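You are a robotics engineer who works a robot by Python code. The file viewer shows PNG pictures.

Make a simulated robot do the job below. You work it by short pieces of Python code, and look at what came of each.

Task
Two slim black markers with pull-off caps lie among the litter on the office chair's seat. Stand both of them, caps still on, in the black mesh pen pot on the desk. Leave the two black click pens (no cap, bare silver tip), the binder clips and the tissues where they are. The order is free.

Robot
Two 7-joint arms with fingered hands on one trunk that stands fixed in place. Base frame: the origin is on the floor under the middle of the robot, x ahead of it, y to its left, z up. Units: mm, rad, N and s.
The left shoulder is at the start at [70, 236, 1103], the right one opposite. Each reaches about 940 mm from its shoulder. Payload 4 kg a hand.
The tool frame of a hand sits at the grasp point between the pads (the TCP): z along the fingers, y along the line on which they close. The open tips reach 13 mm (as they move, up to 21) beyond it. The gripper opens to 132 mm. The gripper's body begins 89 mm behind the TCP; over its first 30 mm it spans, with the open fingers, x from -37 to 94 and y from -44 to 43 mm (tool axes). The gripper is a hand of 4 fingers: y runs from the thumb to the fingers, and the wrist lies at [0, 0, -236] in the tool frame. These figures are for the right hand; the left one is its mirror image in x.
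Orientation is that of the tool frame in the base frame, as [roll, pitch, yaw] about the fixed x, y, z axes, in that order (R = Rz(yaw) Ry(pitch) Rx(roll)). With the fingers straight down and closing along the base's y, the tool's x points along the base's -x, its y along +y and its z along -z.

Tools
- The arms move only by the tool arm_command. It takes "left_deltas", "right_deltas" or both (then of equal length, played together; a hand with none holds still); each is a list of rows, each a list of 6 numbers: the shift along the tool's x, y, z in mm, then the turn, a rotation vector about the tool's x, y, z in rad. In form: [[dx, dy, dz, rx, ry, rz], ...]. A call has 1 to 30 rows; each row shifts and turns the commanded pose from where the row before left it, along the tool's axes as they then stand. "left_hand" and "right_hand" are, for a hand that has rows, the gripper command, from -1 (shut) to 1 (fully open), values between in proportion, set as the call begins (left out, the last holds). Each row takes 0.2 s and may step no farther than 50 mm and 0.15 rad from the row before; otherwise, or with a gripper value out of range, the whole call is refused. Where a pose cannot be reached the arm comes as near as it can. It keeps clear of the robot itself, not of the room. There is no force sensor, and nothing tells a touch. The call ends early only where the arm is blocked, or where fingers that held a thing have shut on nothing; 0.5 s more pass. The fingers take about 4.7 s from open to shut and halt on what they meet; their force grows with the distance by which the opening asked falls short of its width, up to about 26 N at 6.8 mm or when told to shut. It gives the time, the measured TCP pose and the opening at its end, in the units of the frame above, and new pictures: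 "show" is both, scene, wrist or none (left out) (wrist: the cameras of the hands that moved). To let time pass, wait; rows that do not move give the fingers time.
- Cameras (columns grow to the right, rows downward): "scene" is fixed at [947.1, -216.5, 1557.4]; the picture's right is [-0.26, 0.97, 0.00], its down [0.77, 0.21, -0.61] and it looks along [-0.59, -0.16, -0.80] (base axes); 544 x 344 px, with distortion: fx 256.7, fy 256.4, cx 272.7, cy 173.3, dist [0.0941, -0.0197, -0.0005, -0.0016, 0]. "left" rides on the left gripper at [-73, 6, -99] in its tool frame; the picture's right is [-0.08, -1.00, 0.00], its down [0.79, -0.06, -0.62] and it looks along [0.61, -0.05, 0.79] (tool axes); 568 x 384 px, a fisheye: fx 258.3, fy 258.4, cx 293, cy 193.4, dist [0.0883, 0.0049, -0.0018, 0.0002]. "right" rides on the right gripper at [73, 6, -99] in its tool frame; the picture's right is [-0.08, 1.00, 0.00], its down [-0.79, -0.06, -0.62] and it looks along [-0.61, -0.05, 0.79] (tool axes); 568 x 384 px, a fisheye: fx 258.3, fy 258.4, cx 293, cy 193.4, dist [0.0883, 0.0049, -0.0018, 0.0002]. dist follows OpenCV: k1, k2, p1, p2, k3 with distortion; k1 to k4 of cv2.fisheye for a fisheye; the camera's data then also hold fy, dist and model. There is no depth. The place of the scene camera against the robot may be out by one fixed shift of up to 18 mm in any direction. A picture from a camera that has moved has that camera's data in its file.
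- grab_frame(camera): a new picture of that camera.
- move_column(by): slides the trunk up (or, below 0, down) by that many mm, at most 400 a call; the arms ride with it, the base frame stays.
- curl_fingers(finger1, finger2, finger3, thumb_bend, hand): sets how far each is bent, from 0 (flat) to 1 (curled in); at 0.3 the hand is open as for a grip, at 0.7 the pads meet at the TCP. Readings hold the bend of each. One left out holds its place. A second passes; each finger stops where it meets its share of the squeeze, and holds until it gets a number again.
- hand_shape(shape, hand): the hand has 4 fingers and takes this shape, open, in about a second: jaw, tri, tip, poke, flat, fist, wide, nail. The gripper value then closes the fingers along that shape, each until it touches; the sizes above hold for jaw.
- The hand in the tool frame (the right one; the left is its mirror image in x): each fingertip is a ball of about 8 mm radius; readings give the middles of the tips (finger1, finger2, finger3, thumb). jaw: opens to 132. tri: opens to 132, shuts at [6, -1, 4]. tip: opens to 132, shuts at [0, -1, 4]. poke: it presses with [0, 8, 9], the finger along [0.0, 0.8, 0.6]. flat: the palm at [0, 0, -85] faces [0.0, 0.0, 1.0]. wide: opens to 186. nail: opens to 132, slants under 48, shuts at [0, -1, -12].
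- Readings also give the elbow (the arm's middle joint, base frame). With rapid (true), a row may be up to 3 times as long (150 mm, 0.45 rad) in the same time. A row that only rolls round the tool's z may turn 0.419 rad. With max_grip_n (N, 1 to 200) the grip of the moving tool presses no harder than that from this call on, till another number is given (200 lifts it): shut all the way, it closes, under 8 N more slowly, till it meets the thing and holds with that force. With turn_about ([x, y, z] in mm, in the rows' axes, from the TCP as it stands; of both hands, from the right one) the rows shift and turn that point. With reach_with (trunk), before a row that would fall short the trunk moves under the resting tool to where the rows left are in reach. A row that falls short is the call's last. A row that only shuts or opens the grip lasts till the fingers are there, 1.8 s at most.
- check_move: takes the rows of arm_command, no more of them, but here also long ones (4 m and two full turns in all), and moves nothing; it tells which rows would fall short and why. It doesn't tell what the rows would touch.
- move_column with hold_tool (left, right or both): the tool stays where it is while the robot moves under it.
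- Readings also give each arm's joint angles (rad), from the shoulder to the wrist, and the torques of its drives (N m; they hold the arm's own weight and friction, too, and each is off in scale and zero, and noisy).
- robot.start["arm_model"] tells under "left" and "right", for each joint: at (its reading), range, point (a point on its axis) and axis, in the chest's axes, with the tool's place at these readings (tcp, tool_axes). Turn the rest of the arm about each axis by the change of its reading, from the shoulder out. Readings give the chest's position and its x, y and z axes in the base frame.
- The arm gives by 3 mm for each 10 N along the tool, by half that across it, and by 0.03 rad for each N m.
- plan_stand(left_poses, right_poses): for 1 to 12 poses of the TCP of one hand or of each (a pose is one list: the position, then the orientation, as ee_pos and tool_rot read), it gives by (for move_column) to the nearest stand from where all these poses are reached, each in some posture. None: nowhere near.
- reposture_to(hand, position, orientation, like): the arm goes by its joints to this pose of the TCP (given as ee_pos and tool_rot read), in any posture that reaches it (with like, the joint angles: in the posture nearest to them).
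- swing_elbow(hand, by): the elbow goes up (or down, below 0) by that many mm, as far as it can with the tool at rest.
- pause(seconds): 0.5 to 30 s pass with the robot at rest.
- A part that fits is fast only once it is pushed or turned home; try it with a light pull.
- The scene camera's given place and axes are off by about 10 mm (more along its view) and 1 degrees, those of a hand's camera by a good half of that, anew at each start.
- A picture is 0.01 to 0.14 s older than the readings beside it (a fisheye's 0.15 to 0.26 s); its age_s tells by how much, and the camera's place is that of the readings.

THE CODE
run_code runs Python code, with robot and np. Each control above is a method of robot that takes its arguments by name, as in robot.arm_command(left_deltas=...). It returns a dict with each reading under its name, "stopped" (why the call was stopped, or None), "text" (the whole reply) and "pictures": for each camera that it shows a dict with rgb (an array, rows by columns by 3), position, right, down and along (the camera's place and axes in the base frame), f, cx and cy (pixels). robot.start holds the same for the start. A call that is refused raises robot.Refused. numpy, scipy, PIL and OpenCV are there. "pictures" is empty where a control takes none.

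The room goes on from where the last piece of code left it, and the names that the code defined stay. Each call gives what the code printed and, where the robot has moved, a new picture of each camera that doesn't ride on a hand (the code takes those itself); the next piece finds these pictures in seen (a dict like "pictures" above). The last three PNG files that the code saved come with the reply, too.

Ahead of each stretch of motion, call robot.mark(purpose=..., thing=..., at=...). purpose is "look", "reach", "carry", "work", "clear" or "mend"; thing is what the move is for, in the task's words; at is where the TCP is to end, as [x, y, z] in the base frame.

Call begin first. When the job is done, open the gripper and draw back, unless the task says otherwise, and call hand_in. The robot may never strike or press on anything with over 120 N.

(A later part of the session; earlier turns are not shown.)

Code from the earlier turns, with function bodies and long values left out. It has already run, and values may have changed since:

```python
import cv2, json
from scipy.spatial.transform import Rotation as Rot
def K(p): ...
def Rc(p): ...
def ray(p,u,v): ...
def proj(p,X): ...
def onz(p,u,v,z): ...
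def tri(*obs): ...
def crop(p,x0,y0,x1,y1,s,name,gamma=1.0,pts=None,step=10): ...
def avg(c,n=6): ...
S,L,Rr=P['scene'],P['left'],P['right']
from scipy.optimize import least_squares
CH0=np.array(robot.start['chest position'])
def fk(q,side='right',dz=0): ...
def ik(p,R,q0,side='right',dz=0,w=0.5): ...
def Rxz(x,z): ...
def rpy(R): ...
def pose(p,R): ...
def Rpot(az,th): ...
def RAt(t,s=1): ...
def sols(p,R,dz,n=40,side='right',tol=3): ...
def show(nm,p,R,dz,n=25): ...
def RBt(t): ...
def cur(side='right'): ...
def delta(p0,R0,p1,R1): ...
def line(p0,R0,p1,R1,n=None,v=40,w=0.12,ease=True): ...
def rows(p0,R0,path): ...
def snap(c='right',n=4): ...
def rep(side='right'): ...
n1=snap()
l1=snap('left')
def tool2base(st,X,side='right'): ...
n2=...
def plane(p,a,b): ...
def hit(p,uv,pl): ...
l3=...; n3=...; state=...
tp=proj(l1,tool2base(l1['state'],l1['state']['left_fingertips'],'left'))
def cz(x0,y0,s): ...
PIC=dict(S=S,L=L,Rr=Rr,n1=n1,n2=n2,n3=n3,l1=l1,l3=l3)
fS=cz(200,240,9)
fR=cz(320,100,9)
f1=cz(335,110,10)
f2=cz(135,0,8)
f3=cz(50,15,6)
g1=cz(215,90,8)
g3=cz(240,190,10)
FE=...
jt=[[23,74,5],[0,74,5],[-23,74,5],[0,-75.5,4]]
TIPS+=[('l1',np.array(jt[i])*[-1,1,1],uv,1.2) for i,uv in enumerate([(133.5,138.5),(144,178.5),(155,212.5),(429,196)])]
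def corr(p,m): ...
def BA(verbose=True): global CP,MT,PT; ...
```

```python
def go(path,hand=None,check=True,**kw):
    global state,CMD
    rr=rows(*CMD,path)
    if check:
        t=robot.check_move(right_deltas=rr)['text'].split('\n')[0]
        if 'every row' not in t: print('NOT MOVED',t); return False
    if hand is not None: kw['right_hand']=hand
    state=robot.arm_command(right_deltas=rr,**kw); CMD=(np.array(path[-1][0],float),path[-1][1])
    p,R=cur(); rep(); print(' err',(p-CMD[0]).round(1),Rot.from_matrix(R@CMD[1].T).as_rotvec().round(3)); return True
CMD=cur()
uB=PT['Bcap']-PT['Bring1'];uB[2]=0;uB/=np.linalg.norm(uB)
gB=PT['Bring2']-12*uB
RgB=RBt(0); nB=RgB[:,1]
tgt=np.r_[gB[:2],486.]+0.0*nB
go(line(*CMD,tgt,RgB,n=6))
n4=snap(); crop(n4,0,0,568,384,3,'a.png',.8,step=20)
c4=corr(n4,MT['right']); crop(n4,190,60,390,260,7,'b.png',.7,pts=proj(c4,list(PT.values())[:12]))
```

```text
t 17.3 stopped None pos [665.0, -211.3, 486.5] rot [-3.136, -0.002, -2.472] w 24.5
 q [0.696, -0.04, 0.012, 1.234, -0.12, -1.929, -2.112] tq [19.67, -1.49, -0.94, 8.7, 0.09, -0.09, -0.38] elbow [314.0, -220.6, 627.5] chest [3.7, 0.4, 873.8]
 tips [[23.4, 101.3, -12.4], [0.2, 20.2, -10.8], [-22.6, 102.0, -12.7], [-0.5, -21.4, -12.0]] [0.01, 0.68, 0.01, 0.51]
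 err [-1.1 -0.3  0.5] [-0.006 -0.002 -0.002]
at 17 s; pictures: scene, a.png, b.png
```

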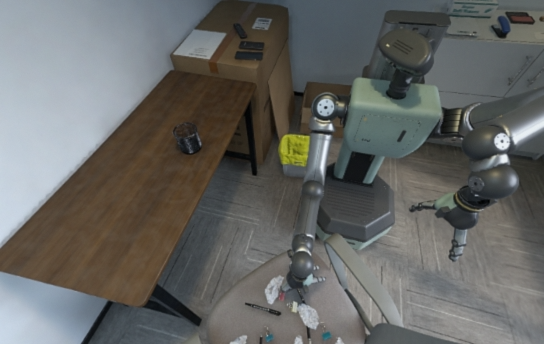

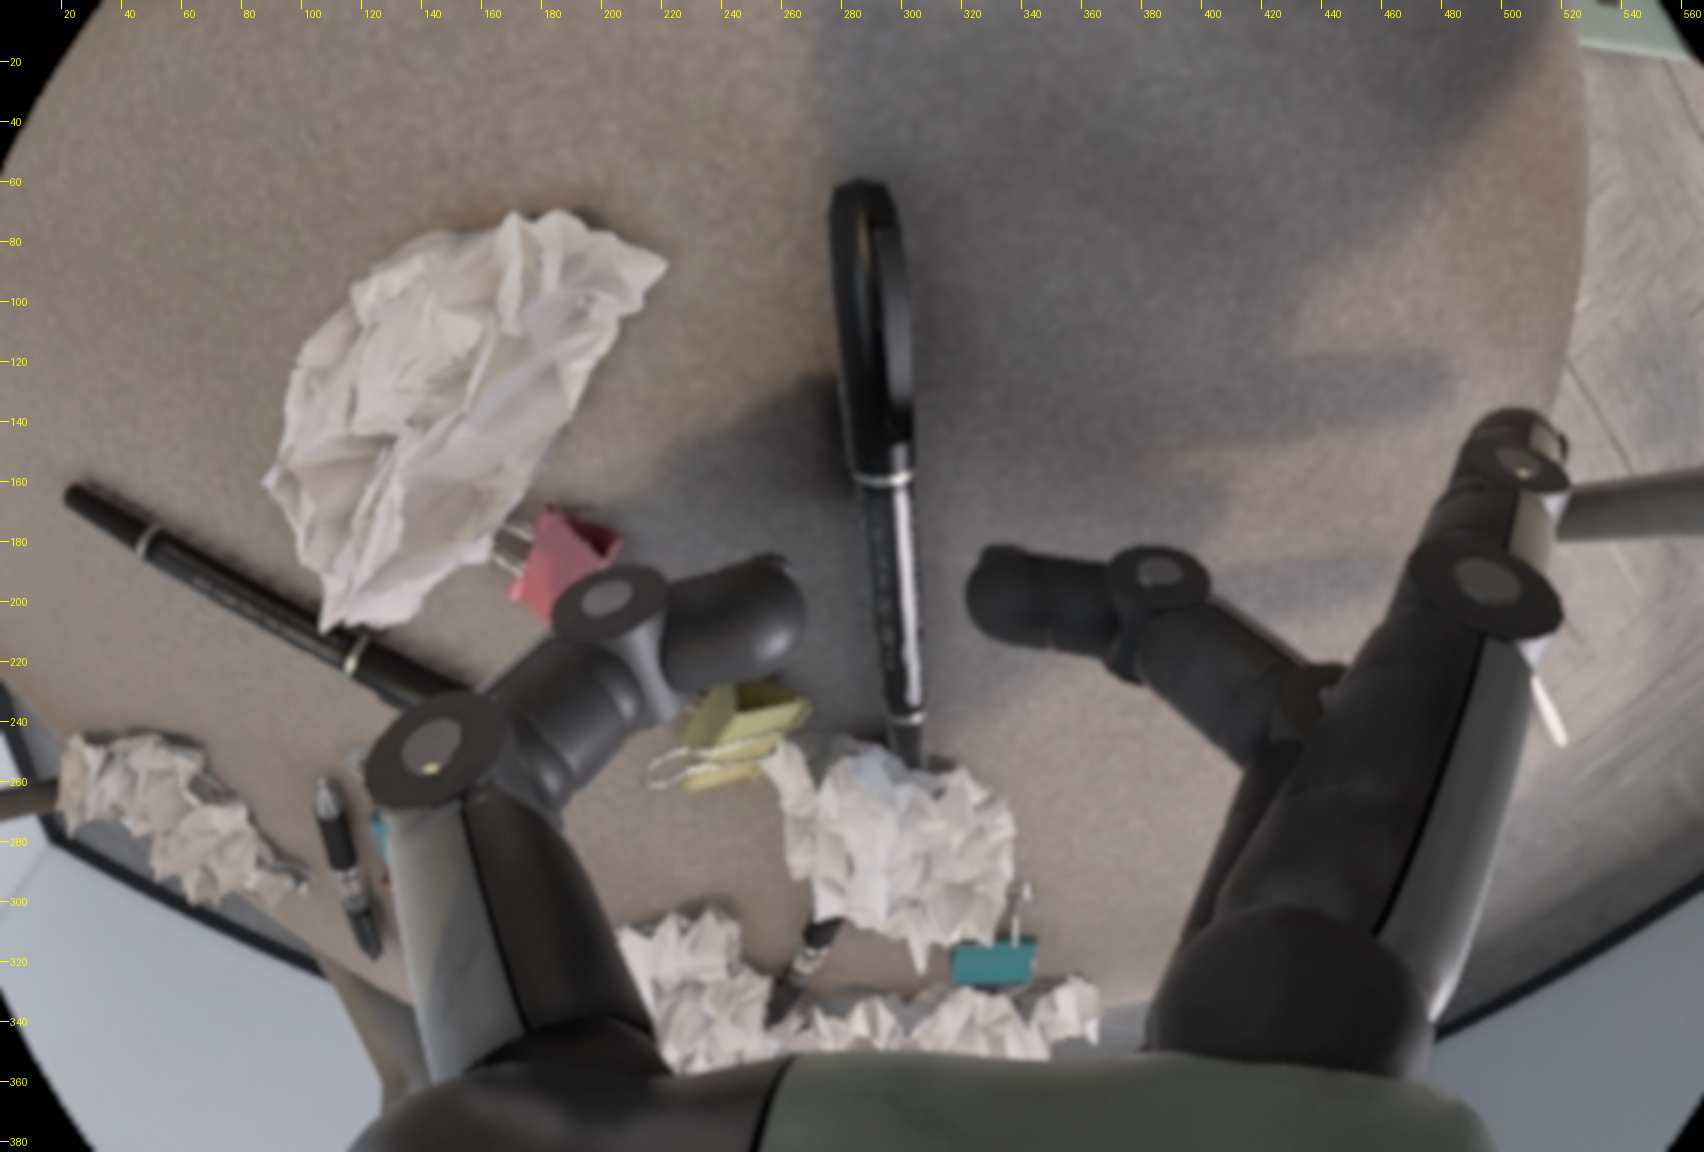

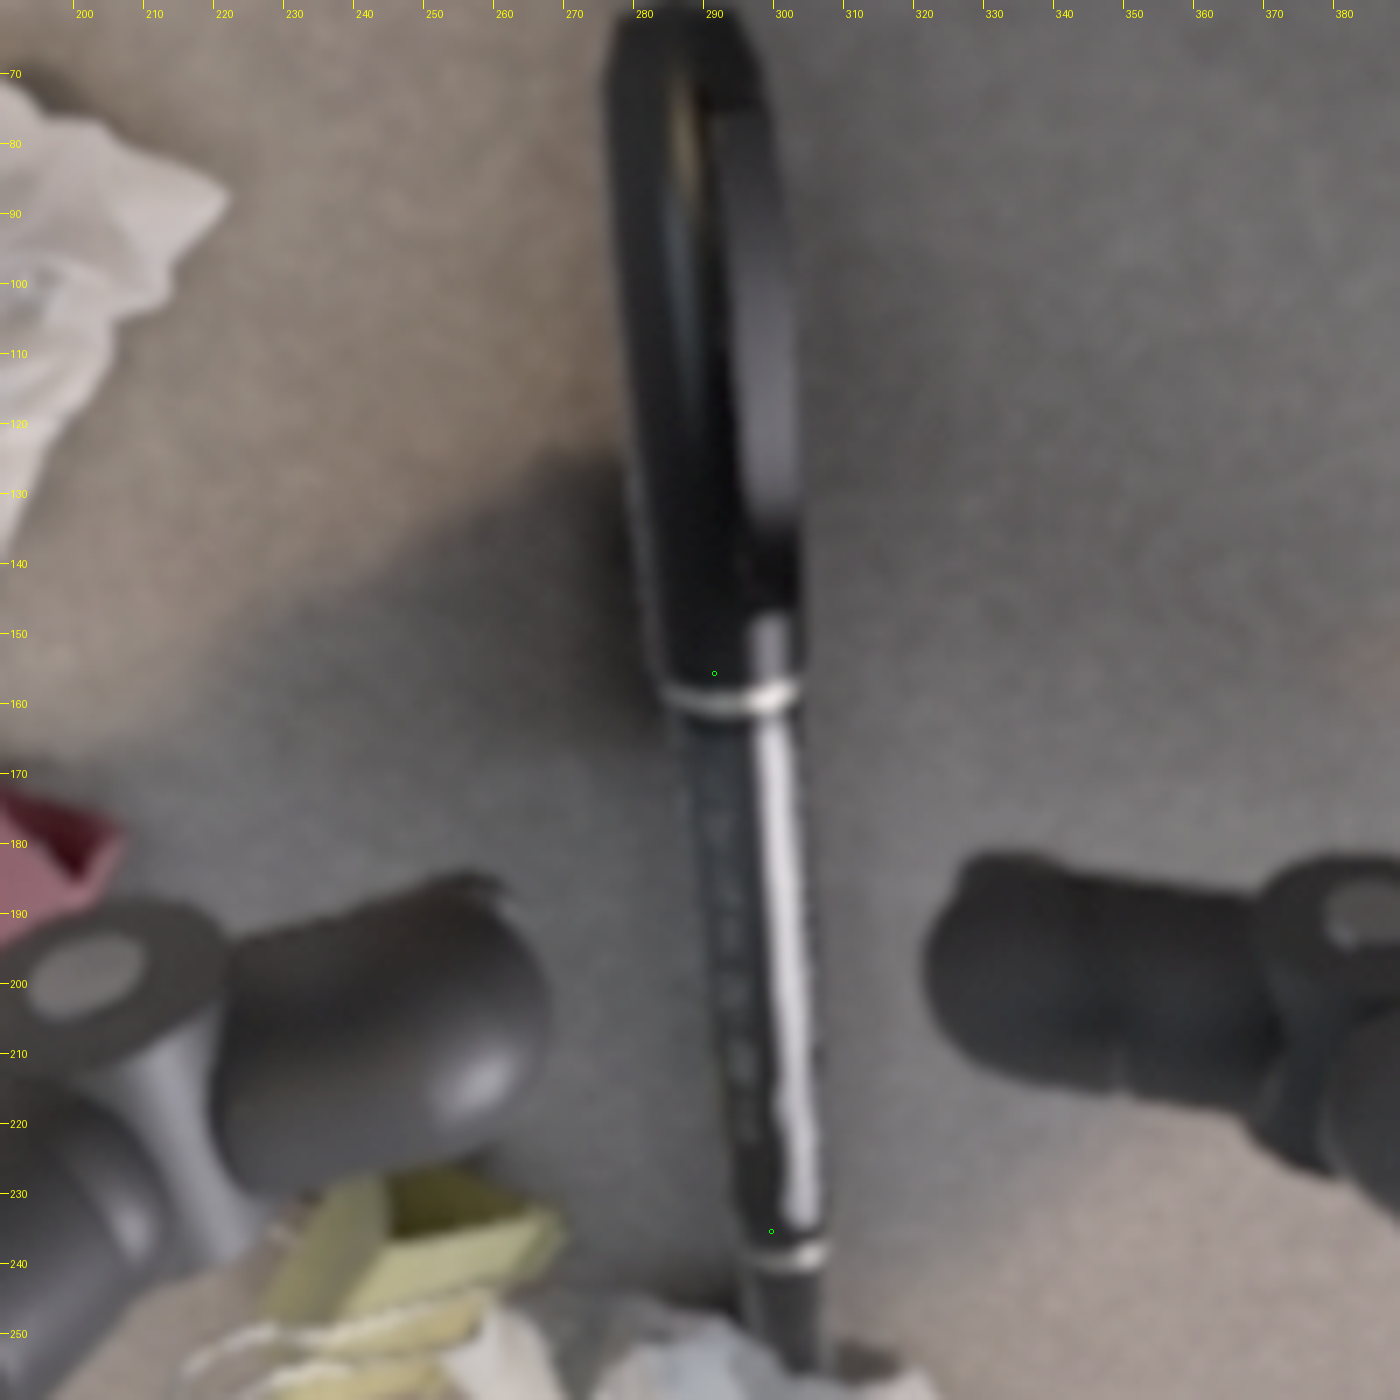

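```python
n4=snap('right',10); PIC['n4']=n4; f4=cz(0,0,3); f4b=cz(190,60,7)
FE['Atail']['n4']=f4(67,492); FE['Aring1']['n4']=f4(149,541); FE['Aring2']['n4']=f4(357,654); FE['Bcap']['n4']=f4(859,183); FE['Bring2']['n4']=f4b(731,696); FE['Bring1']['n4']=f4b(785,1253); FE['teal2']['n4']=f4(994,962); FE['pen1grip']['n4']=f4(331,816)
BA()
def ortho(p,xs,ys,z):
    X,Y=np.meshgrid(xs,ys); uv=proj(p,np.c_[X.ravel(),Y.ravel(),np.full(X.size,z)]).reshape(*X.shape,2).astype(np.float32)
    return cv2.remap(p['rgb'].astype(np.float32),uv[...,0],uv[...,1],cv2.INTER_CUBIC)
def hp(a):
    g=np.log(np.maximum(a.mean(2),1)); return np.clip(cv2.GaussianBlur(g,(0,0),1)-cv2.GaussianBlur(g,(0,0),4),-.025,.025)
xs=np.arange(560,780,.7);ys=np.arange(-400,-70,.7);zs=np.arange(450,482,1.)
sc=[]
for z in zs:
    a=hp(ortho(CP['n3'],xs,ys,z));b=hp(ortho(CP['n4'],xs,ys,z));G=lambda v:cv2.GaussianBlur(v,(0,0),16)
    sc.append(G(a*b)/np.sqrt(G(a*a)*G(b*b)+1e-16))
sc=np.array(sc)
for y in range(-380,-70,30):
    j=int((y+400)/.7); print(y,' '.join('%d:%3.0f(%.1f)'%(x,zs[sc[:,j,int((x-560)/.7)].argmax()],sc[:,j,int((x-560)/.7)].max()) for x in range(580,780,25)))
p,R=cur(); print([(k,(R.T@(PT[k]-p)).round(1)) for k in ('Bcap','Bring2','Bring1','red')]); print(tool2base(state,state['right_fingertips']).round())
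```

```text
cost 30.907532149625375 258
scene [-3.94390e+00 -9.23000e-02  1.48504e+01 -4.30000e-03 -3.10000e-03
  1.44000e-02]
left [ 5.8340e-01 -3.3687e+00  1.1461e+00  2.4000e-03  8.2000e-03  9.8000e-03]
right [ 1.4360e+00 -7.3750e-01 -7.2943e+00  8.6000e-03 -1.1900e-02 -1.4000e-03]
Atail [ 770.4 -387.   468.6] [1.4 1.2 1.3] {'S': 0.1, 'Rr': 0.4, 'n1': 0.2, 'n2': 0.3, 'n3': 0.2, 'l1': 0.4, 'l3': 0.2, 'n4': 0.2}
Acap [ 770.  -249.1  469.3] [1.5 1.  1.5] {'S': 0.3, 'Rr': 0.6, 'n1': 0.3, 'n2': 0.7, 'n3': 0.1, 'l1': 0.3, 'l3': 0.4}
Aring1 [ 770.9 -359.8  468.4] [1.5 1.2 1.3] {'S': 0.3, 'Rr': 0.1, 'n1': 0.4, 'n2': 0.3, 'n3': 0.2, 'n4': 0.2}
Aring2 [ 769.9 -297.3  469.6] [1.6 1.  1.4] {'S': 0.4, 'Rr': 0.9, 'n1': 0.7, 'n2': 0.3, 'n3': 0.1, 'n4': 0.4}
Bcap [ 618.8 -247.7  470.4] [0.8 0.8 1.6] {'S': 0.1, 'Rr': 0.5, 'n1': 0.6, 'n3': 0.6, 'l1': 0.2, 'l3': 0.2, 'L': 0.2, 'n4': 0.4}
Bring2 [ 657.1 -217.5  473.5] [1.1 0.9 1.7] {'S': 0.1, 'n3': 0.1, 'l1': 0.8, 'l3': 0.5, 'n4': 0.2}
Bring1 [ 704.7 -179.6  472.9] [1.2 1.  1.4] {'S': 0.2, 'n2': 0.3, 'n3': 0.4, 'l1': 0.3, 'l3': 1.8, 'n4': 0.4}
red [ 714.6 -258.6  467.9] [1.3 0.9 1.5] {'S': 0.1, 'Rr': 0.3, 'n1': 0.4, 'n2': 0.5, 'n3': 0.3, 'l1': 0.2, 'l3': 0.2}
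teal1 [ 849.6 -270.4  469.3] [1.6 1.2 1.5] {'S': 0.1, 'Rr': 0.1, 'n2': 0.2, 'n3': 0.1, 'l1': 0.2, 'l3': 0.1}
teal2 [793.4 -81.  470.9] [1.2 1.2 1.3] {'S': 0.2, 'n1': 0.1, 'n2': 1.1, 'n3': 0.2, 'l1': 0.2, 'l3': 0.4, 'n4': 0.6}
pen1grip [ 856.4 -297.9  470.5] [1.8 1.2 1.5] {'S': 1.1, 'Rr': 0.3, 'n2': 0.3, 'n3': 0.3, 'l1': 0.3, 'l3': 0.1, 'n4': 0.5}
pen1end [ 975.6 -271.9  468.9] [2.8 1.8 2.8] {'Rr': 0.8, 'n2': 0.1, 'l1': 0.1, 'l3': 0.6}
rim [ 299.4 -753.2  838.3] [1.6 2.4 3.2] {'S': 0.1, 'Rr': 0.2, 'L': 0.4}
bot [ 299.3 -756.3  745.3] [1.8 2.4 3.6] {'S': 0.4, 'Rr': 0.2, 'L': 0.2}
-380 580:481(0.0) 605:481(0.4) 630:481(0.4) 655:475(0.2) 680:462(0.6) 705:462(0.9) 730:462(0.9) 755:462(0.9)
-350 580:481(0.0) 605:481(0.3) 630:481(0.3) 655:481(0.2) 680:463(0.8) 705:463(0.9) 730:463(0.8) 755:463(0.9)
-320 580:481(0.4) 605:481(0.3) 630:481(0.2) 655:463(0.4) 680:472(0.4) 705:473(0.4) 730:481(0.6) 755:473(0.5)
-290 580:481(0.2) 605:481(0.2) 630:481(0.2) 655:474(0.6) 680:481(0.4) 705:481(0.2) 730:481(0.4) 755:475(0.5)
-260 580:450(0.0) 605:481(0.1) 630:465(0.6) 655:467(0.7) 680:473(0.5) 705:468(0.4) 730:450(0.2) 755:466(0.1)
-230 580:450(-0.0) 605:465(0.4) 630:465(0.5) 655:480(0.3) 680:465(0.5) 705:453(0.3) 730:481(0.2) 755:472(0.1)
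-200 580:464(0.4) 605:464(0.8) 630:465(0.8) 655:468(0.6) 680:480(0.7) 705:481(0.6) 730:481(0.8) 755:471(0.8)
-170 580:464(0.5) 605:464(0.6) 630:464(0.6) 655:459(0.3) 680:481(0.4) 705:479(0.8) 730:481(0.7) 755:467(0.8)
-140 580:464(0.3) 605:464(0.5) 630:465(0.4) 655:450(0.1) 680:470(0.4) 705:471(0.8) 730:474(0.8) 755:481(0.7)
-110 580:476(0.2) 605:463(0.2) 630:462(0.2) 655:475(0.1) 680:468(0.3) 705:466(0.7) 730:459(0.4) 755:481(0.5)
-80 580:473(0.5) 605:467(0.3) 630:481(0.1) 655:466(0.0) 680:472(0.1) 705:461(0.3) 730:456(0.1) 755:473(0.2)
[('Bcap', array([58.7,  0.2, 16.2])), ('Bring2', array([10. ,  0.1, 13. ])), ('Bring1', array([-50.8,   0.3,  13.5])), ('red', array([ -9.6, -67.8,  19. ]))]
[[ 584. -146.  498.]
 [ 652. -196.  497.]
 [ 619. -117.  499.]
 [ 679. -228.  499.]]
at 17 s; pictures: none, as the robot has not moved
```

```python
p=CMD[0].copy()
go([(np.r_[p[:2]+[.6,.5],z],RgB) for z in (477,469,464,461)])
n5=snap(); crop(n5,150,60,450,280,5,'a.png',.7)
```

```text
t 18.4 stopped None pos [668.4, -209.4, 461.7] rot [-3.135, 0.0, -2.472] w 24.5
 q [0.681, -0.037, 0.009, 1.194, -0.126, -1.868, -2.105] tq [18.51, -0.49, -0.64, 6.47, -0.1, -0.19, -0.25] elbow [312.8, -223.6, 621.4] chest [3.4, 0.5, 873.9]
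 tips [[23.4, 101.3, -12.4], [0.2, 20.2, -10.8], [-22.6, 102.0, -12.7], [-0.5, -21.4, -12.0]] [0.01, 0.68, 0.01, 0.51]
 err [1.7 1.1 0.7] [-0.005 -0.004 -0.002]
at 18 s; pictures: scene, a.png
```

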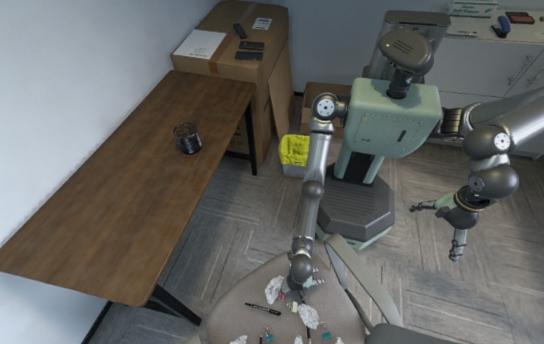

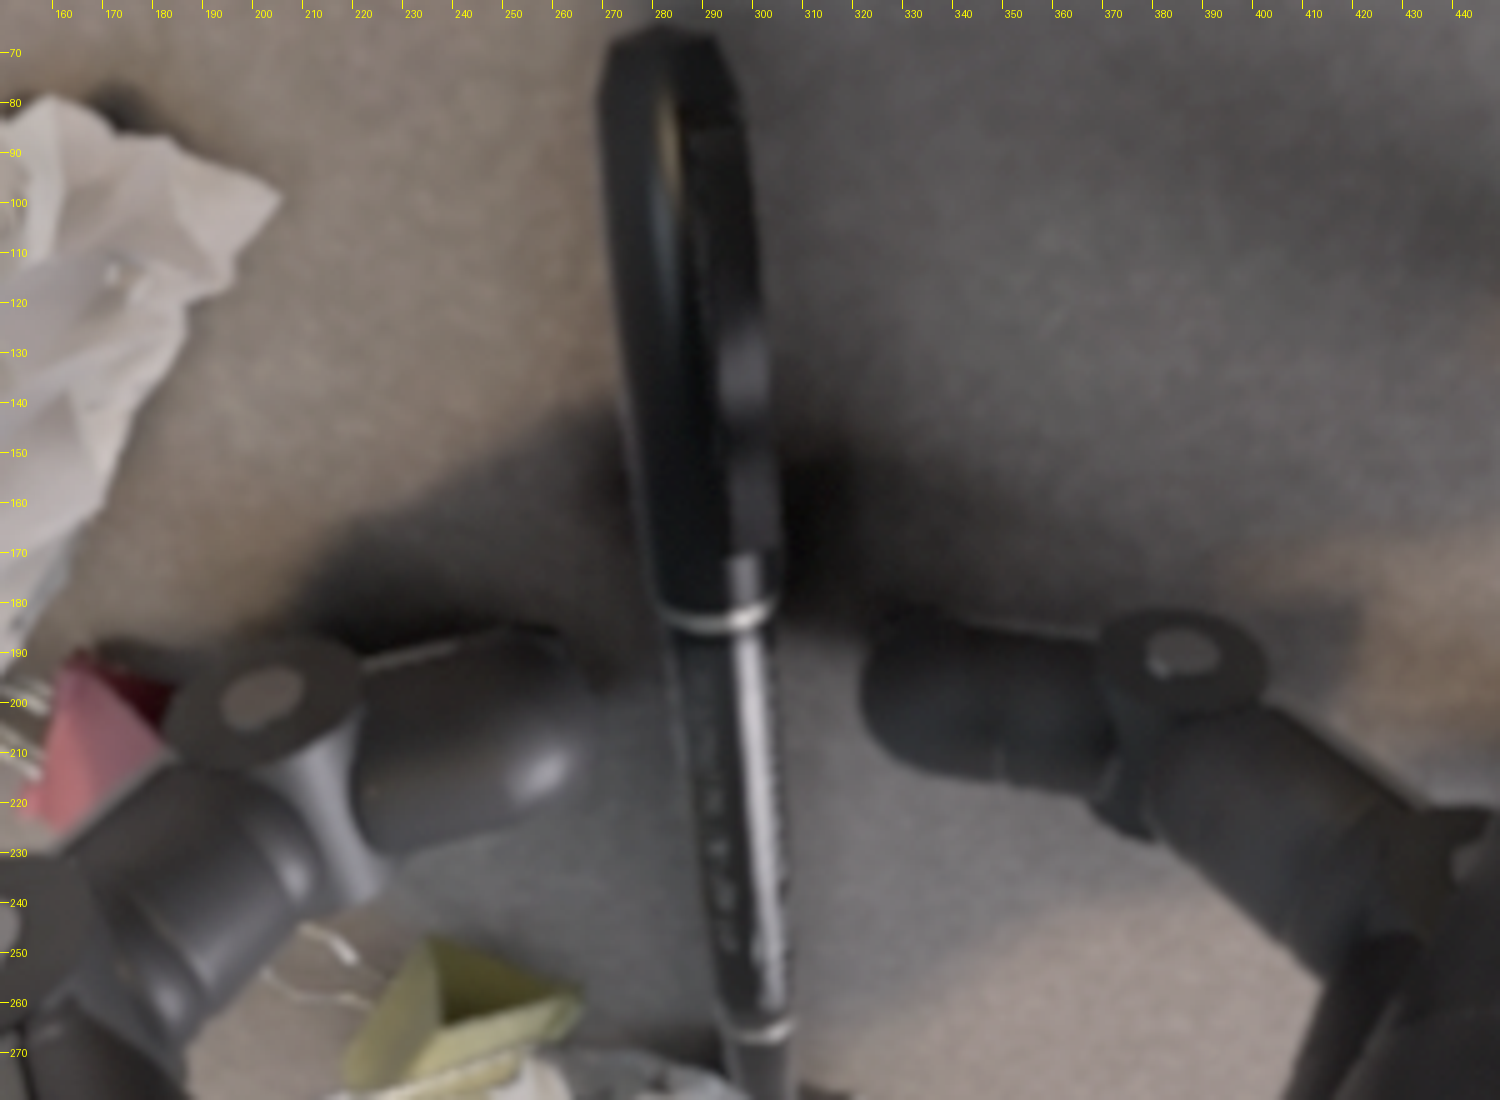

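```python
p=CMD[0].copy()
go([(p+[0,0,-1],RgB),(p+[0,0,-1],RgB),(p+[0,0,-1],RgB)],hand=-1,max_grip_n=5)
n6=snap(); crop(n6,150,60,450,280,5,'a.png',.55)
```

```text
t 20.3 stopped None pos [666.6, -209.6, 462.3] rot [3.136, 0.003, -2.472] w 6.7
 q [0.682, -0.04, 0.016, 1.189, -0.126, -1.869, -2.107] tq [17.81, 0.07, -0.51, 6.86, 0.04, 0.21, -0.39] elbow [311.8, -222.2, 625.2] chest [3.1, 0.6, 873.8]
 tips [[23.5, 100.6, -10.1], [-0.2, 8.6, -10.8], [-23.4, 99.5, -9.6], [0.6, -14.1, -12.9]] [0.04, 0.74, 0.04, 0.9]
 err [-0.1  0.9  2.3] [ 0.006  0.001 -0.002]
at 20 s; pictures: scene, a.png
```

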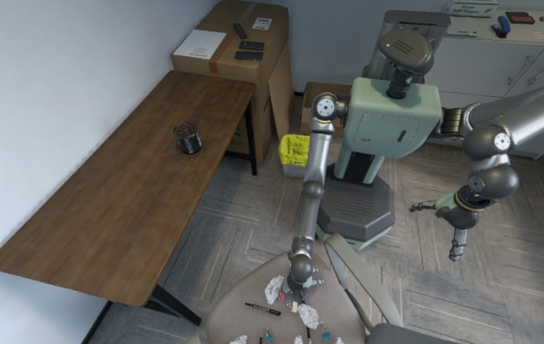

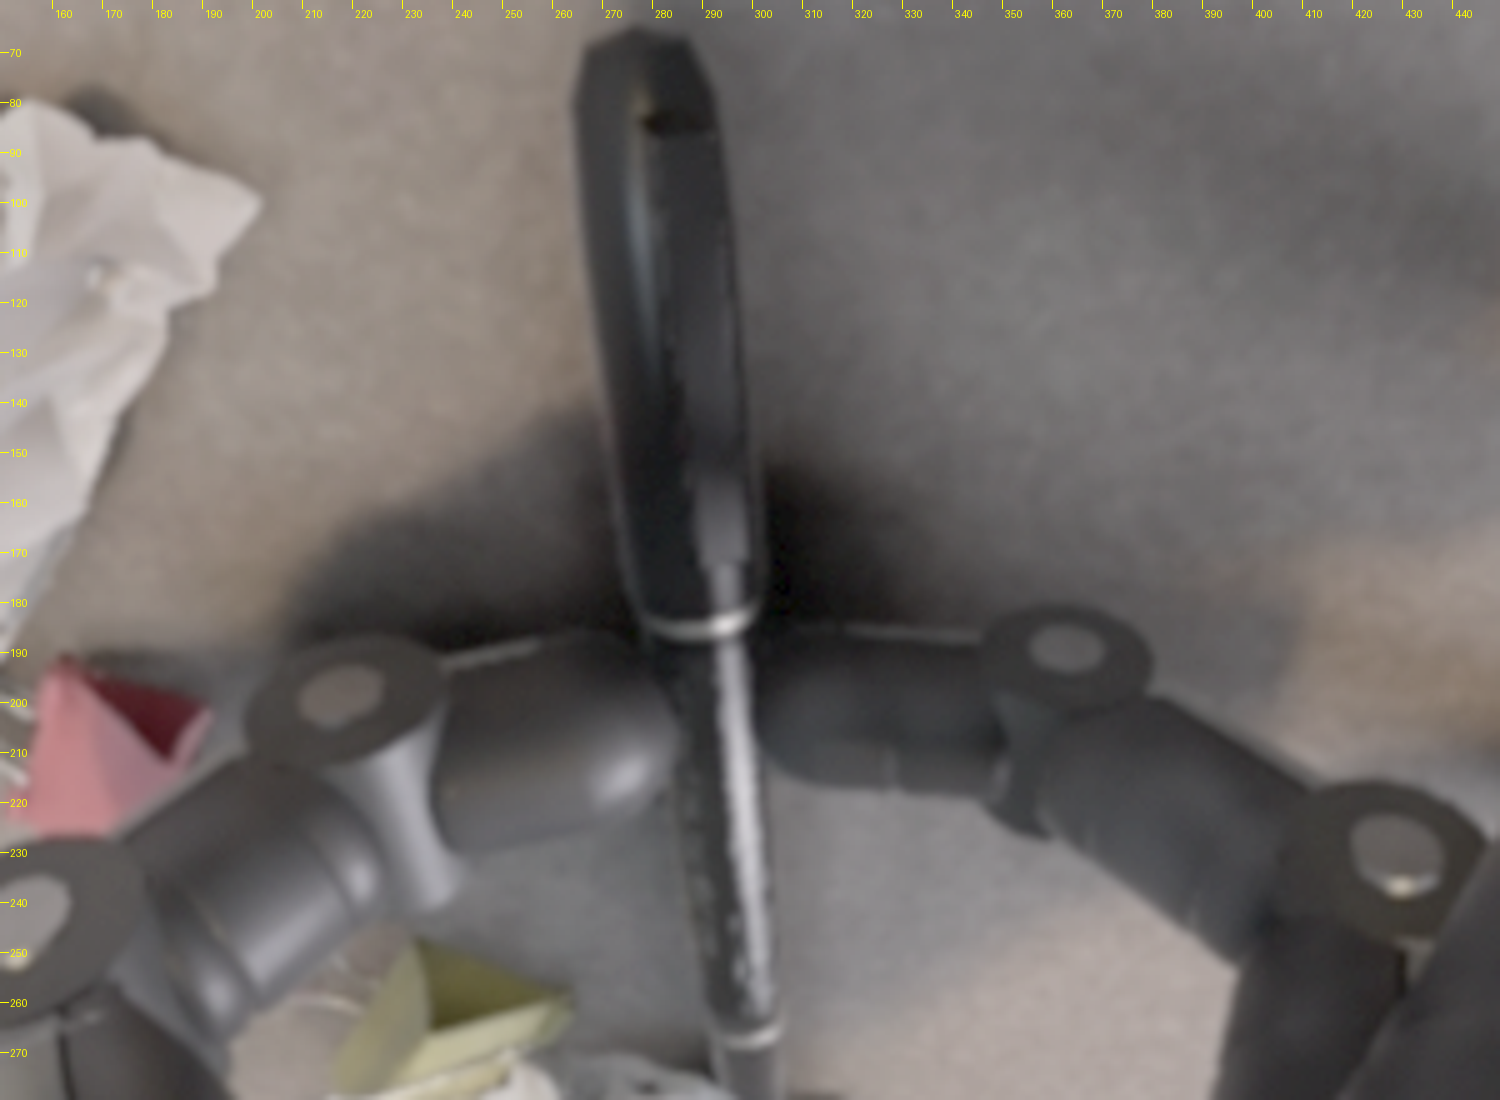

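```python
robot.mark(purpose='carry',thing='slim black marker (near one)',at=[299,-754,860])
p=CMD[0].copy()
go([(p+[0,0,h]+uB*b,RBt(t)) for h,b,t in [(4,1,0),(6,7,0),(9,14,1),(16,18,3),(24,20,5),(32,21,8),(42,22,12)]])
n7=snap(); crop(n7,0,0,568,384,3,'a.png',.7,step=20); l7=snap('left'); crop(l7,180,170,400,320,7,'b.png',.8)
```

```text
t 22.1 stopped None pos [649.9, -224.7, 500.6] rot [-3.141, 0.21, -2.465] w 6.0
 q [0.562, -0.113, 0.201, 1.511, -0.159, -1.904, -2.229] tq [18.61, -0.04, -2.76, 7.08, 0.07, -0.06, -0.31] elbow [279.3, -204.5, 597.3] chest [3.4, 0.4, 873.8]
 tips [[23.0, 88.2, -0.9], [-0.2, 8.6, -10.8], [-23.4, 88.4, -1.4], [0.6, -14.1, -12.9]] [0.16, 0.74, 0.15, 0.9]
 err [ 0.5 -0.5 -1.4] [-0.    -0.001  0.004]
at 22 s; pictures: scene, a.png, b.png
```

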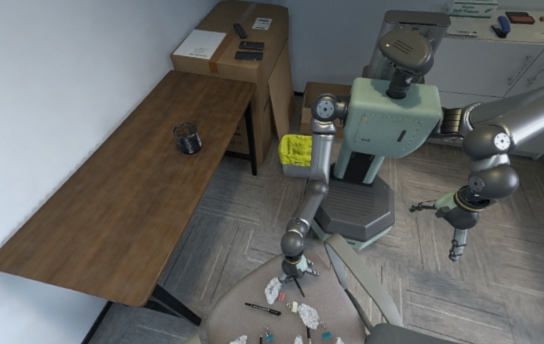

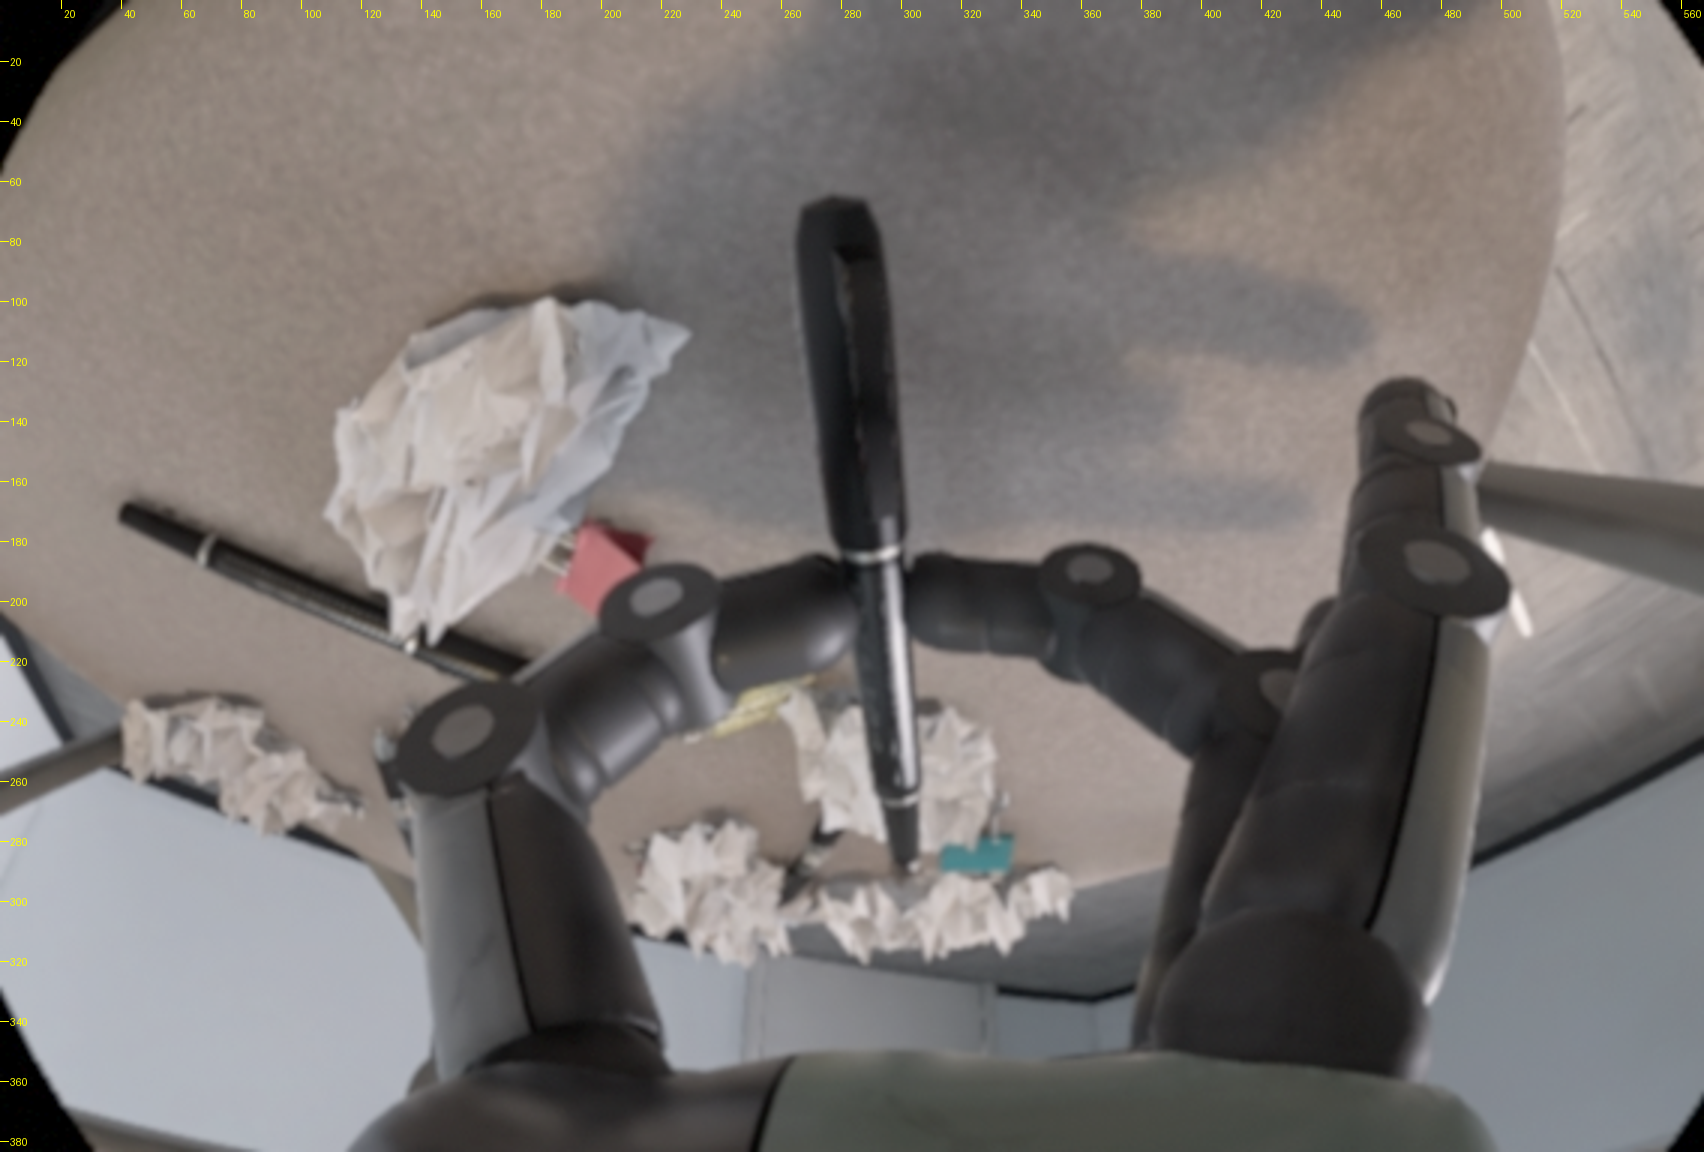

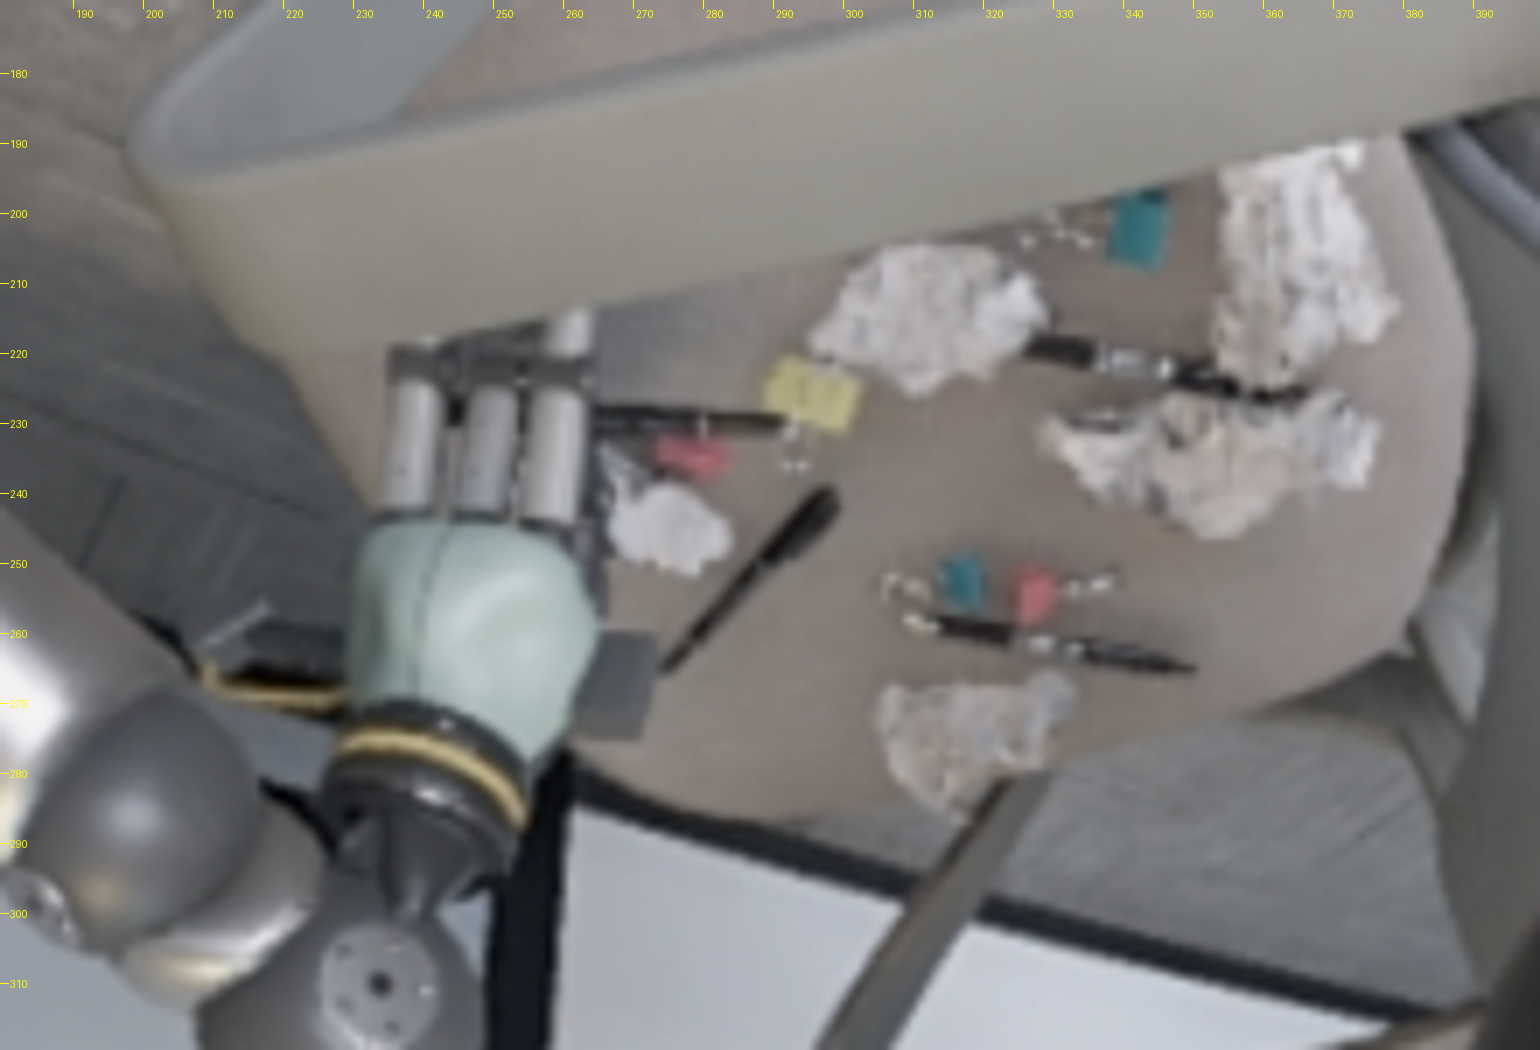

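```python
r=robot.grab_frame(camera='right'); print(r['text'][:300])
DZ=state['chest position'][2]-CH0[2]
qc=np.array(state['right_joint angles'])
POT=np.array([299.4,-754.,838.])
for az in (-70,-85,-100,-115,-130):
  for th in (10,20,30):
    o=[]
    for z in (860,950):
        q,e=ik(np.r_[POT[:2],z],Rpot(az,th),np.array([1.0,0.3,0.6,1.7,0.6,-0.5,-0.5]),dz=DZ); o.append((q.round(2),round(e,1),fk(q,dz=DZ)[2][3].round()))
    print(az,th,*o[0],'|',*o[1])
```

```text
taken
-70 10 [ 1.19  0.1   1.05  2.31  1.1  -1.02 -0.4 ] 0.0 [ 394. -300.  760.] | [ 1.54  0.16  0.89  2.22  1.34 -0.82 -0.81] 0.0 [ 410. -316.  884.]
-70 20 [ 1.48  0.15  1.03  2.23  1.38 -0.79 -0.85] 0.0 [ 410. -316.  860.] | [ 1.71  0.17  0.86  2.12  1.45 -0.58 -0.94] 0.0 [ 403. -320.  942.]
-70 30 [ 1.64  0.19  1.    2.12  1.47 -0.56 -0.96] 0.0 [ 405. -326.  915.] | [ 1.86  0.17  0.87  1.98  1.47 -0.35 -0.96] 0.0 [ 389. -319.  991.]
-85 10 [ 1.07 -0.01  0.96  2.25  0.93 -0.62 -0.05] 0.0 [ 384. -260.  722.] | [ 1.33  0.07  0.81  2.17  1.11 -0.52 -0.33] 0.0 [ 411. -284.  815.]
-85 20 [ 1.28  0.05  0.93  2.18  1.17 -0.53 -0.34] 0.0 [ 408. -278.  794.] | [ 1.52  0.1   0.78  2.07  1.28 -0.38 -0.5 ] 0.0 [ 415. -295.  878.]
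-85 30 [ 1.46  0.11  0.92  2.08  1.33 -0.38 -0.5 ] 0.0 [ 413. -299.  855.] | [ 1.67  0.15  0.77  1.93  1.41 -0.23 -0.57] 0.0 [ 407. -310.  929.]
-100 10 [ 1.05 -0.03  0.89  2.1   0.95 -0.22  0.13] 0.0 [ 383. -249.  718.] | [ 1.26  0.05  0.76  2.03  1.05 -0.17 -0.07] 0.0 [ 407. -274.  791.]
-100 20 [ 1.22  0.02  0.88  2.04  1.12 -0.2  -0.04] 0.0 [ 404. -266.  774.] | [ 1.43  0.08  0.75  1.94  1.2  -0.1  -0.18] 0.0 [ 415. -286.  848.]
-100 30 [ 1.38  0.08  0.87  1.95  1.27 -0.13 -0.15] 0.0 [ 413. -287.  829.] | [ 1.58  0.13  0.74  1.81  1.35 -0.01 -0.23] 0.0 [ 412. -304.  902.]
-115 10 [ 1.1  -0.01  0.88  1.89  1.    0.14  0.29] 0.0 [ 390. -257.  735.] | [1.28 0.06 0.76 1.82 1.06 0.18 0.14] 0.0 [ 408. -280.  797.]
-115 20 [1.24 0.04 0.86 1.84 1.14 0.13 0.21] 0.0 [ 405. -273.  782.] | [1.43 0.1  0.75 1.74 1.21 0.21 0.09] 0.0 [ 414. -292.  849.]
-115 30 [1.38 0.1  0.86 1.76 1.28 0.14 0.15] 0.0 [ 412. -294.  831.] | [1.58 0.15 0.75 1.62 1.35 0.24 0.09] 0.0 [ 411. -310.  901.]
-130 10 [1.23 0.04 0.94 1.62 1.05 0.5  0.47] 0.0 [ 403. -277.  776.] | [1.39 0.1  0.83 1.56 1.08 0.55 0.33] 0.0 [ 413. -293.  833.]
-130 20 [1.35 0.09 0.92 1.58 1.19 0.46 0.45] 0.0 [ 410. -292.  816.] | [1.53 0.13 0.83 1.48 1.22 0.55 0.36] 0.0 [ 413. -305.  883.]
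-130 30 [1.46 0.15 0.9  1.51 1.34 0.42 0.46] 0.0 [ 411. -314.  857.] | [1.67 0.19 0.82 1.36 1.38 0.54 0.41] 0.0 [ 403. -325.  930.]
at 22 s; pictures: none, as the robot has not moved
```

```python
def ease(n):
    wt=np.ones(n); wt[0]=wt[-1]=.25; wt[1]=wt[-2]=.55; wt[2]=wt[-3]=.85; return np.cumsum(wt)/wt.sum()
def bez(C,s):
    C=[np.array(c,float) for c in C]
    while len(C)>1: C=[a+(b-a)*s for a,b in zip(C[:-1],C[1:])]
    return C[0]
def rbez(Rs,s):
    while len(Rs)>1: Rs=[a@Rot.from_rotvec(Rot.from_matrix(a.T@b).as_rotvec()*s).as_matrix() for a,b in zip(Rs[:-1],Rs[1:])]
    return Rs[0]
HP=np.array([[-77,0,-9],[62,0,-9],[-32,108,-10],[32,108,-10],[0,-85,-45],[94,0,-100],[-70,0,-130],[0,0,0]])
def sim(path,q,every=2):
    for i,(p,R) in enumerate(path):
        q,e=ik(p,R,q,dz=DZ,w=2); pts=fk(q,dz=DZ)[2]; H=p+HP@R.T
        dd=np.hypot(np.maximum(H[:,1]+620,0),np.maximum(H[:,2]-742,0)).min()
        dp=np.hypot(np.maximum(np.linalg.norm(H[:,:2]-POT[:2],axis=1)-43,0),np.maximum(H[:,2]-840,0)).min()
        if i%every==0 or i==len(path)-1: print(i,np.round(p),R[:,2].round(2),q.round(2),round(e,1),'elb',pts[3].round(),'wr',pts[5].round(),'desk',round(dd),'pot',round(dp))
RP=Rpot(-85,20); hP=np.array([np.cos(np.radians(-85)),np.sin(np.radians(-85)),0])
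pin=POT+12*hP; pin[2]=862
fin=pin-RP@np.array([0,-2,-10.]); above=fin+[0,0,80]+8*hP; print(fin,above)
qe,_=ik(above,RP,np.array([1.52,0.1,0.78,2.07,1.28,-0.38,-0.5]),dz=DZ)
for s in np.linspace(0,1,7):
    t,R,pts=fk(qc+(qe-qc)*s,dz=DZ); print(t.round(),R[:,2].round(2),R[:,0].round(2))
print(np.linalg.norm(Rot.from_matrix(CMD[1].T@RP).as_rotvec()))
Rm=Rxz([-.1,1,.1],[.8,-.15,-.55])
path=[(bez([CMD[0],CMD[0]+[0,-50,200],[520,-640,990],above],s),rbez([CMD[1],Rm,RP],s)) for s in ease(30)]
sim(path,qc); rr=np.array(rows(*CMD,path)); print(np.linalg.norm(rr[:,:3],axis=1).max(),np.linalg.norm(rr[:,3:],axis=1).max())
print(robot.check_move(right_deltas=rr.tolist())['text'])
```

```text
[ 299.2724756  -775.48981593  858.57979857] [ 299.96972154 -783.45937351  938.57979857]
[ 648. -226.  504.] [ 0.16  0.13 -0.98] [-0.76 -0.61 -0.21]
[ 742. -313.  647.] [ 0.61  0.09 -0.79] [-0.79  0.02 -0.61]
[ 765. -435.  809.] [ 0.88 -0.12 -0.46] [-0.3   0.6  -0.74]
[ 704. -571.  947.] [ 0.89 -0.44 -0.14] [ 0.36  0.84 -0.41]
[ 576. -691. 1021.] [ 0.66 -0.75  0.02] [0.73 0.64 0.24]
[ 425. -768. 1014.] [ 0.33 -0.94 -0.06] [0.57 0.15 0.81]
[ 300. -783.  939.] [ 0.08 -0.94 -0.34] [ 0.03 -0.34  0.94]
1.6870555388076545
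0 [ 649. -226.  508.] [ 0.18  0.14 -0.97] [ 0.56 -0.12  0.21  1.52 -0.14 -1.9  -2.21] 0.0 elb [ 282. -202.  599.] wr [ 608. -259.  738.] desk 319 pot 485
2 [ 648. -237.  539.] [ 0.26  0.21 -0.94] [ 0.56 -0.16  0.29  1.63 -0.06 -1.92 -2.14] 0.0 elb [ 281. -191.  599.] wr [ 587. -286.  762.] desk 297 pot 477
4 [ 643. -260.  586.] [ 0.4   0.28 -0.88] [ 0.57 -0.2   0.39  1.78  0.06 -1.94 -2.04] 0.0 elb [ 281. -179.  602.] wr [ 549. -325.  793.] desk 266 pot 468
6 [ 633. -291.  634.] [ 0.54  0.3  -0.78] [ 0.6  -0.23  0.49  1.92  0.17 -1.95 -1.93] 0.0 elb [ 286. -170.  608.] wr [ 505. -361.  819.] desk 238 pot 437
8 [ 620. -329.  681.] [ 0.69  0.27 -0.67] [ 0.64 -0.25  0.57  2.05  0.29 -1.95 -1.81] 0.0 elb [ 295. -167.  616.] wr [ 457. -392.  841.] desk 213 pot 395
10 [ 603. -372.  728.] [ 0.81  0.19 -0.55] [ 0.68 -0.24  0.65  2.16  0.39 -1.93 -1.67] 0.0 elb [ 305. -171.  624.] wr [ 411. -416.  859.] desk 186 pot 336
12 [ 582. -419.  773.] [ 0.9   0.06 -0.43] [ 0.73 -0.22  0.7   2.25  0.48 -1.89 -1.5 ] 0.0 elb [ 317. -182.  633.] wr [ 369. -434.  874.] desk 139 pot 273
14 [ 557. -469.  815.] [ 0.94 -0.1  -0.32] [ 0.76 -0.17  0.73  2.32  0.56 -1.82 -1.29] 0.0 elb [ 326. -199.  640.] wr [ 334. -446.  889.] desk 111 pot 220
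16 [ 529. -520.  852.] [ 0.93 -0.28 -0.22] [ 0.77 -0.09  0.72  2.36  0.61 -1.72 -1.02] 0.0 elb [ 329. -227.  640.] wr [ 308. -454.  904.] desk 105 pot 182
18 [ 498. -572.  885.] [ 0.87 -0.47 -0.15] [ 0.71  0.06  0.67  2.38  0.64 -1.6  -0.64] 0.0 elb [ 314. -276.  627.] wr [ 292. -461.  921.] desk 115 pot 156
20 [ 463. -622.  911.] [ 0.76 -0.64 -0.12] [ 0.51  0.36  0.57  2.36  0.7  -1.51 -0.07] 0.0 elb [ 250. -376.  609.] wr [ 284. -470.  939.] desk 125 pot 107
22 [ 425. -671.  931.] [ 0.6  -0.79 -0.12] [ 0.16  0.81  0.56  2.31  0.81 -1.54  0.63] 0.0 elb [ 134. -499.  654.] wr [ 283. -484.  960.] desk 131 pot 67
24 [ 383. -715.  942.] [ 0.42 -0.89 -0.17] [-0.23  1.08  0.78  2.24  0.8  -1.66  1.22] 0.0 elb [  61. -553.  729.] wr [ 284. -505.  982.] desk 133 pot 40
26 [ 339. -755.  944.] [ 0.23 -0.94 -0.25] [-0.47  1.17  1.02  2.14  0.69 -1.79  1.65] 0.0 elb [  35. -566.  767.] wr [ 285. -533. 1004.] desk 131 pot 33
28 [ 306. -779.  940.] [ 0.1  -0.94 -0.33] [-0.56  1.19  1.14  2.07  0.63 -1.88  1.87] 0.0 elb [  27. -569.  780.] wr [ 282. -558. 1017.] desk 128 pot 30
29 [ 300. -783.  939.] [ 0.08 -0.94 -0.34] [-0.57  1.19  1.16  2.05  0.62 -1.89  1.91] 0.0 elb [  26. -570.  782.] wr [ 281. -562. 1019.] desk 127 pot 29
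34.848753109761915 0.1782643494715544
every row is in reach
right fingertips at the last pose, as now bent (base frame): [[213.0, -798.0, 959.0], [291.0, -774.0, 941.0], [212.0, -783.0, 916.0], [313.0, -770.0, 942.0]]
at 22 s; pictures: scene
```

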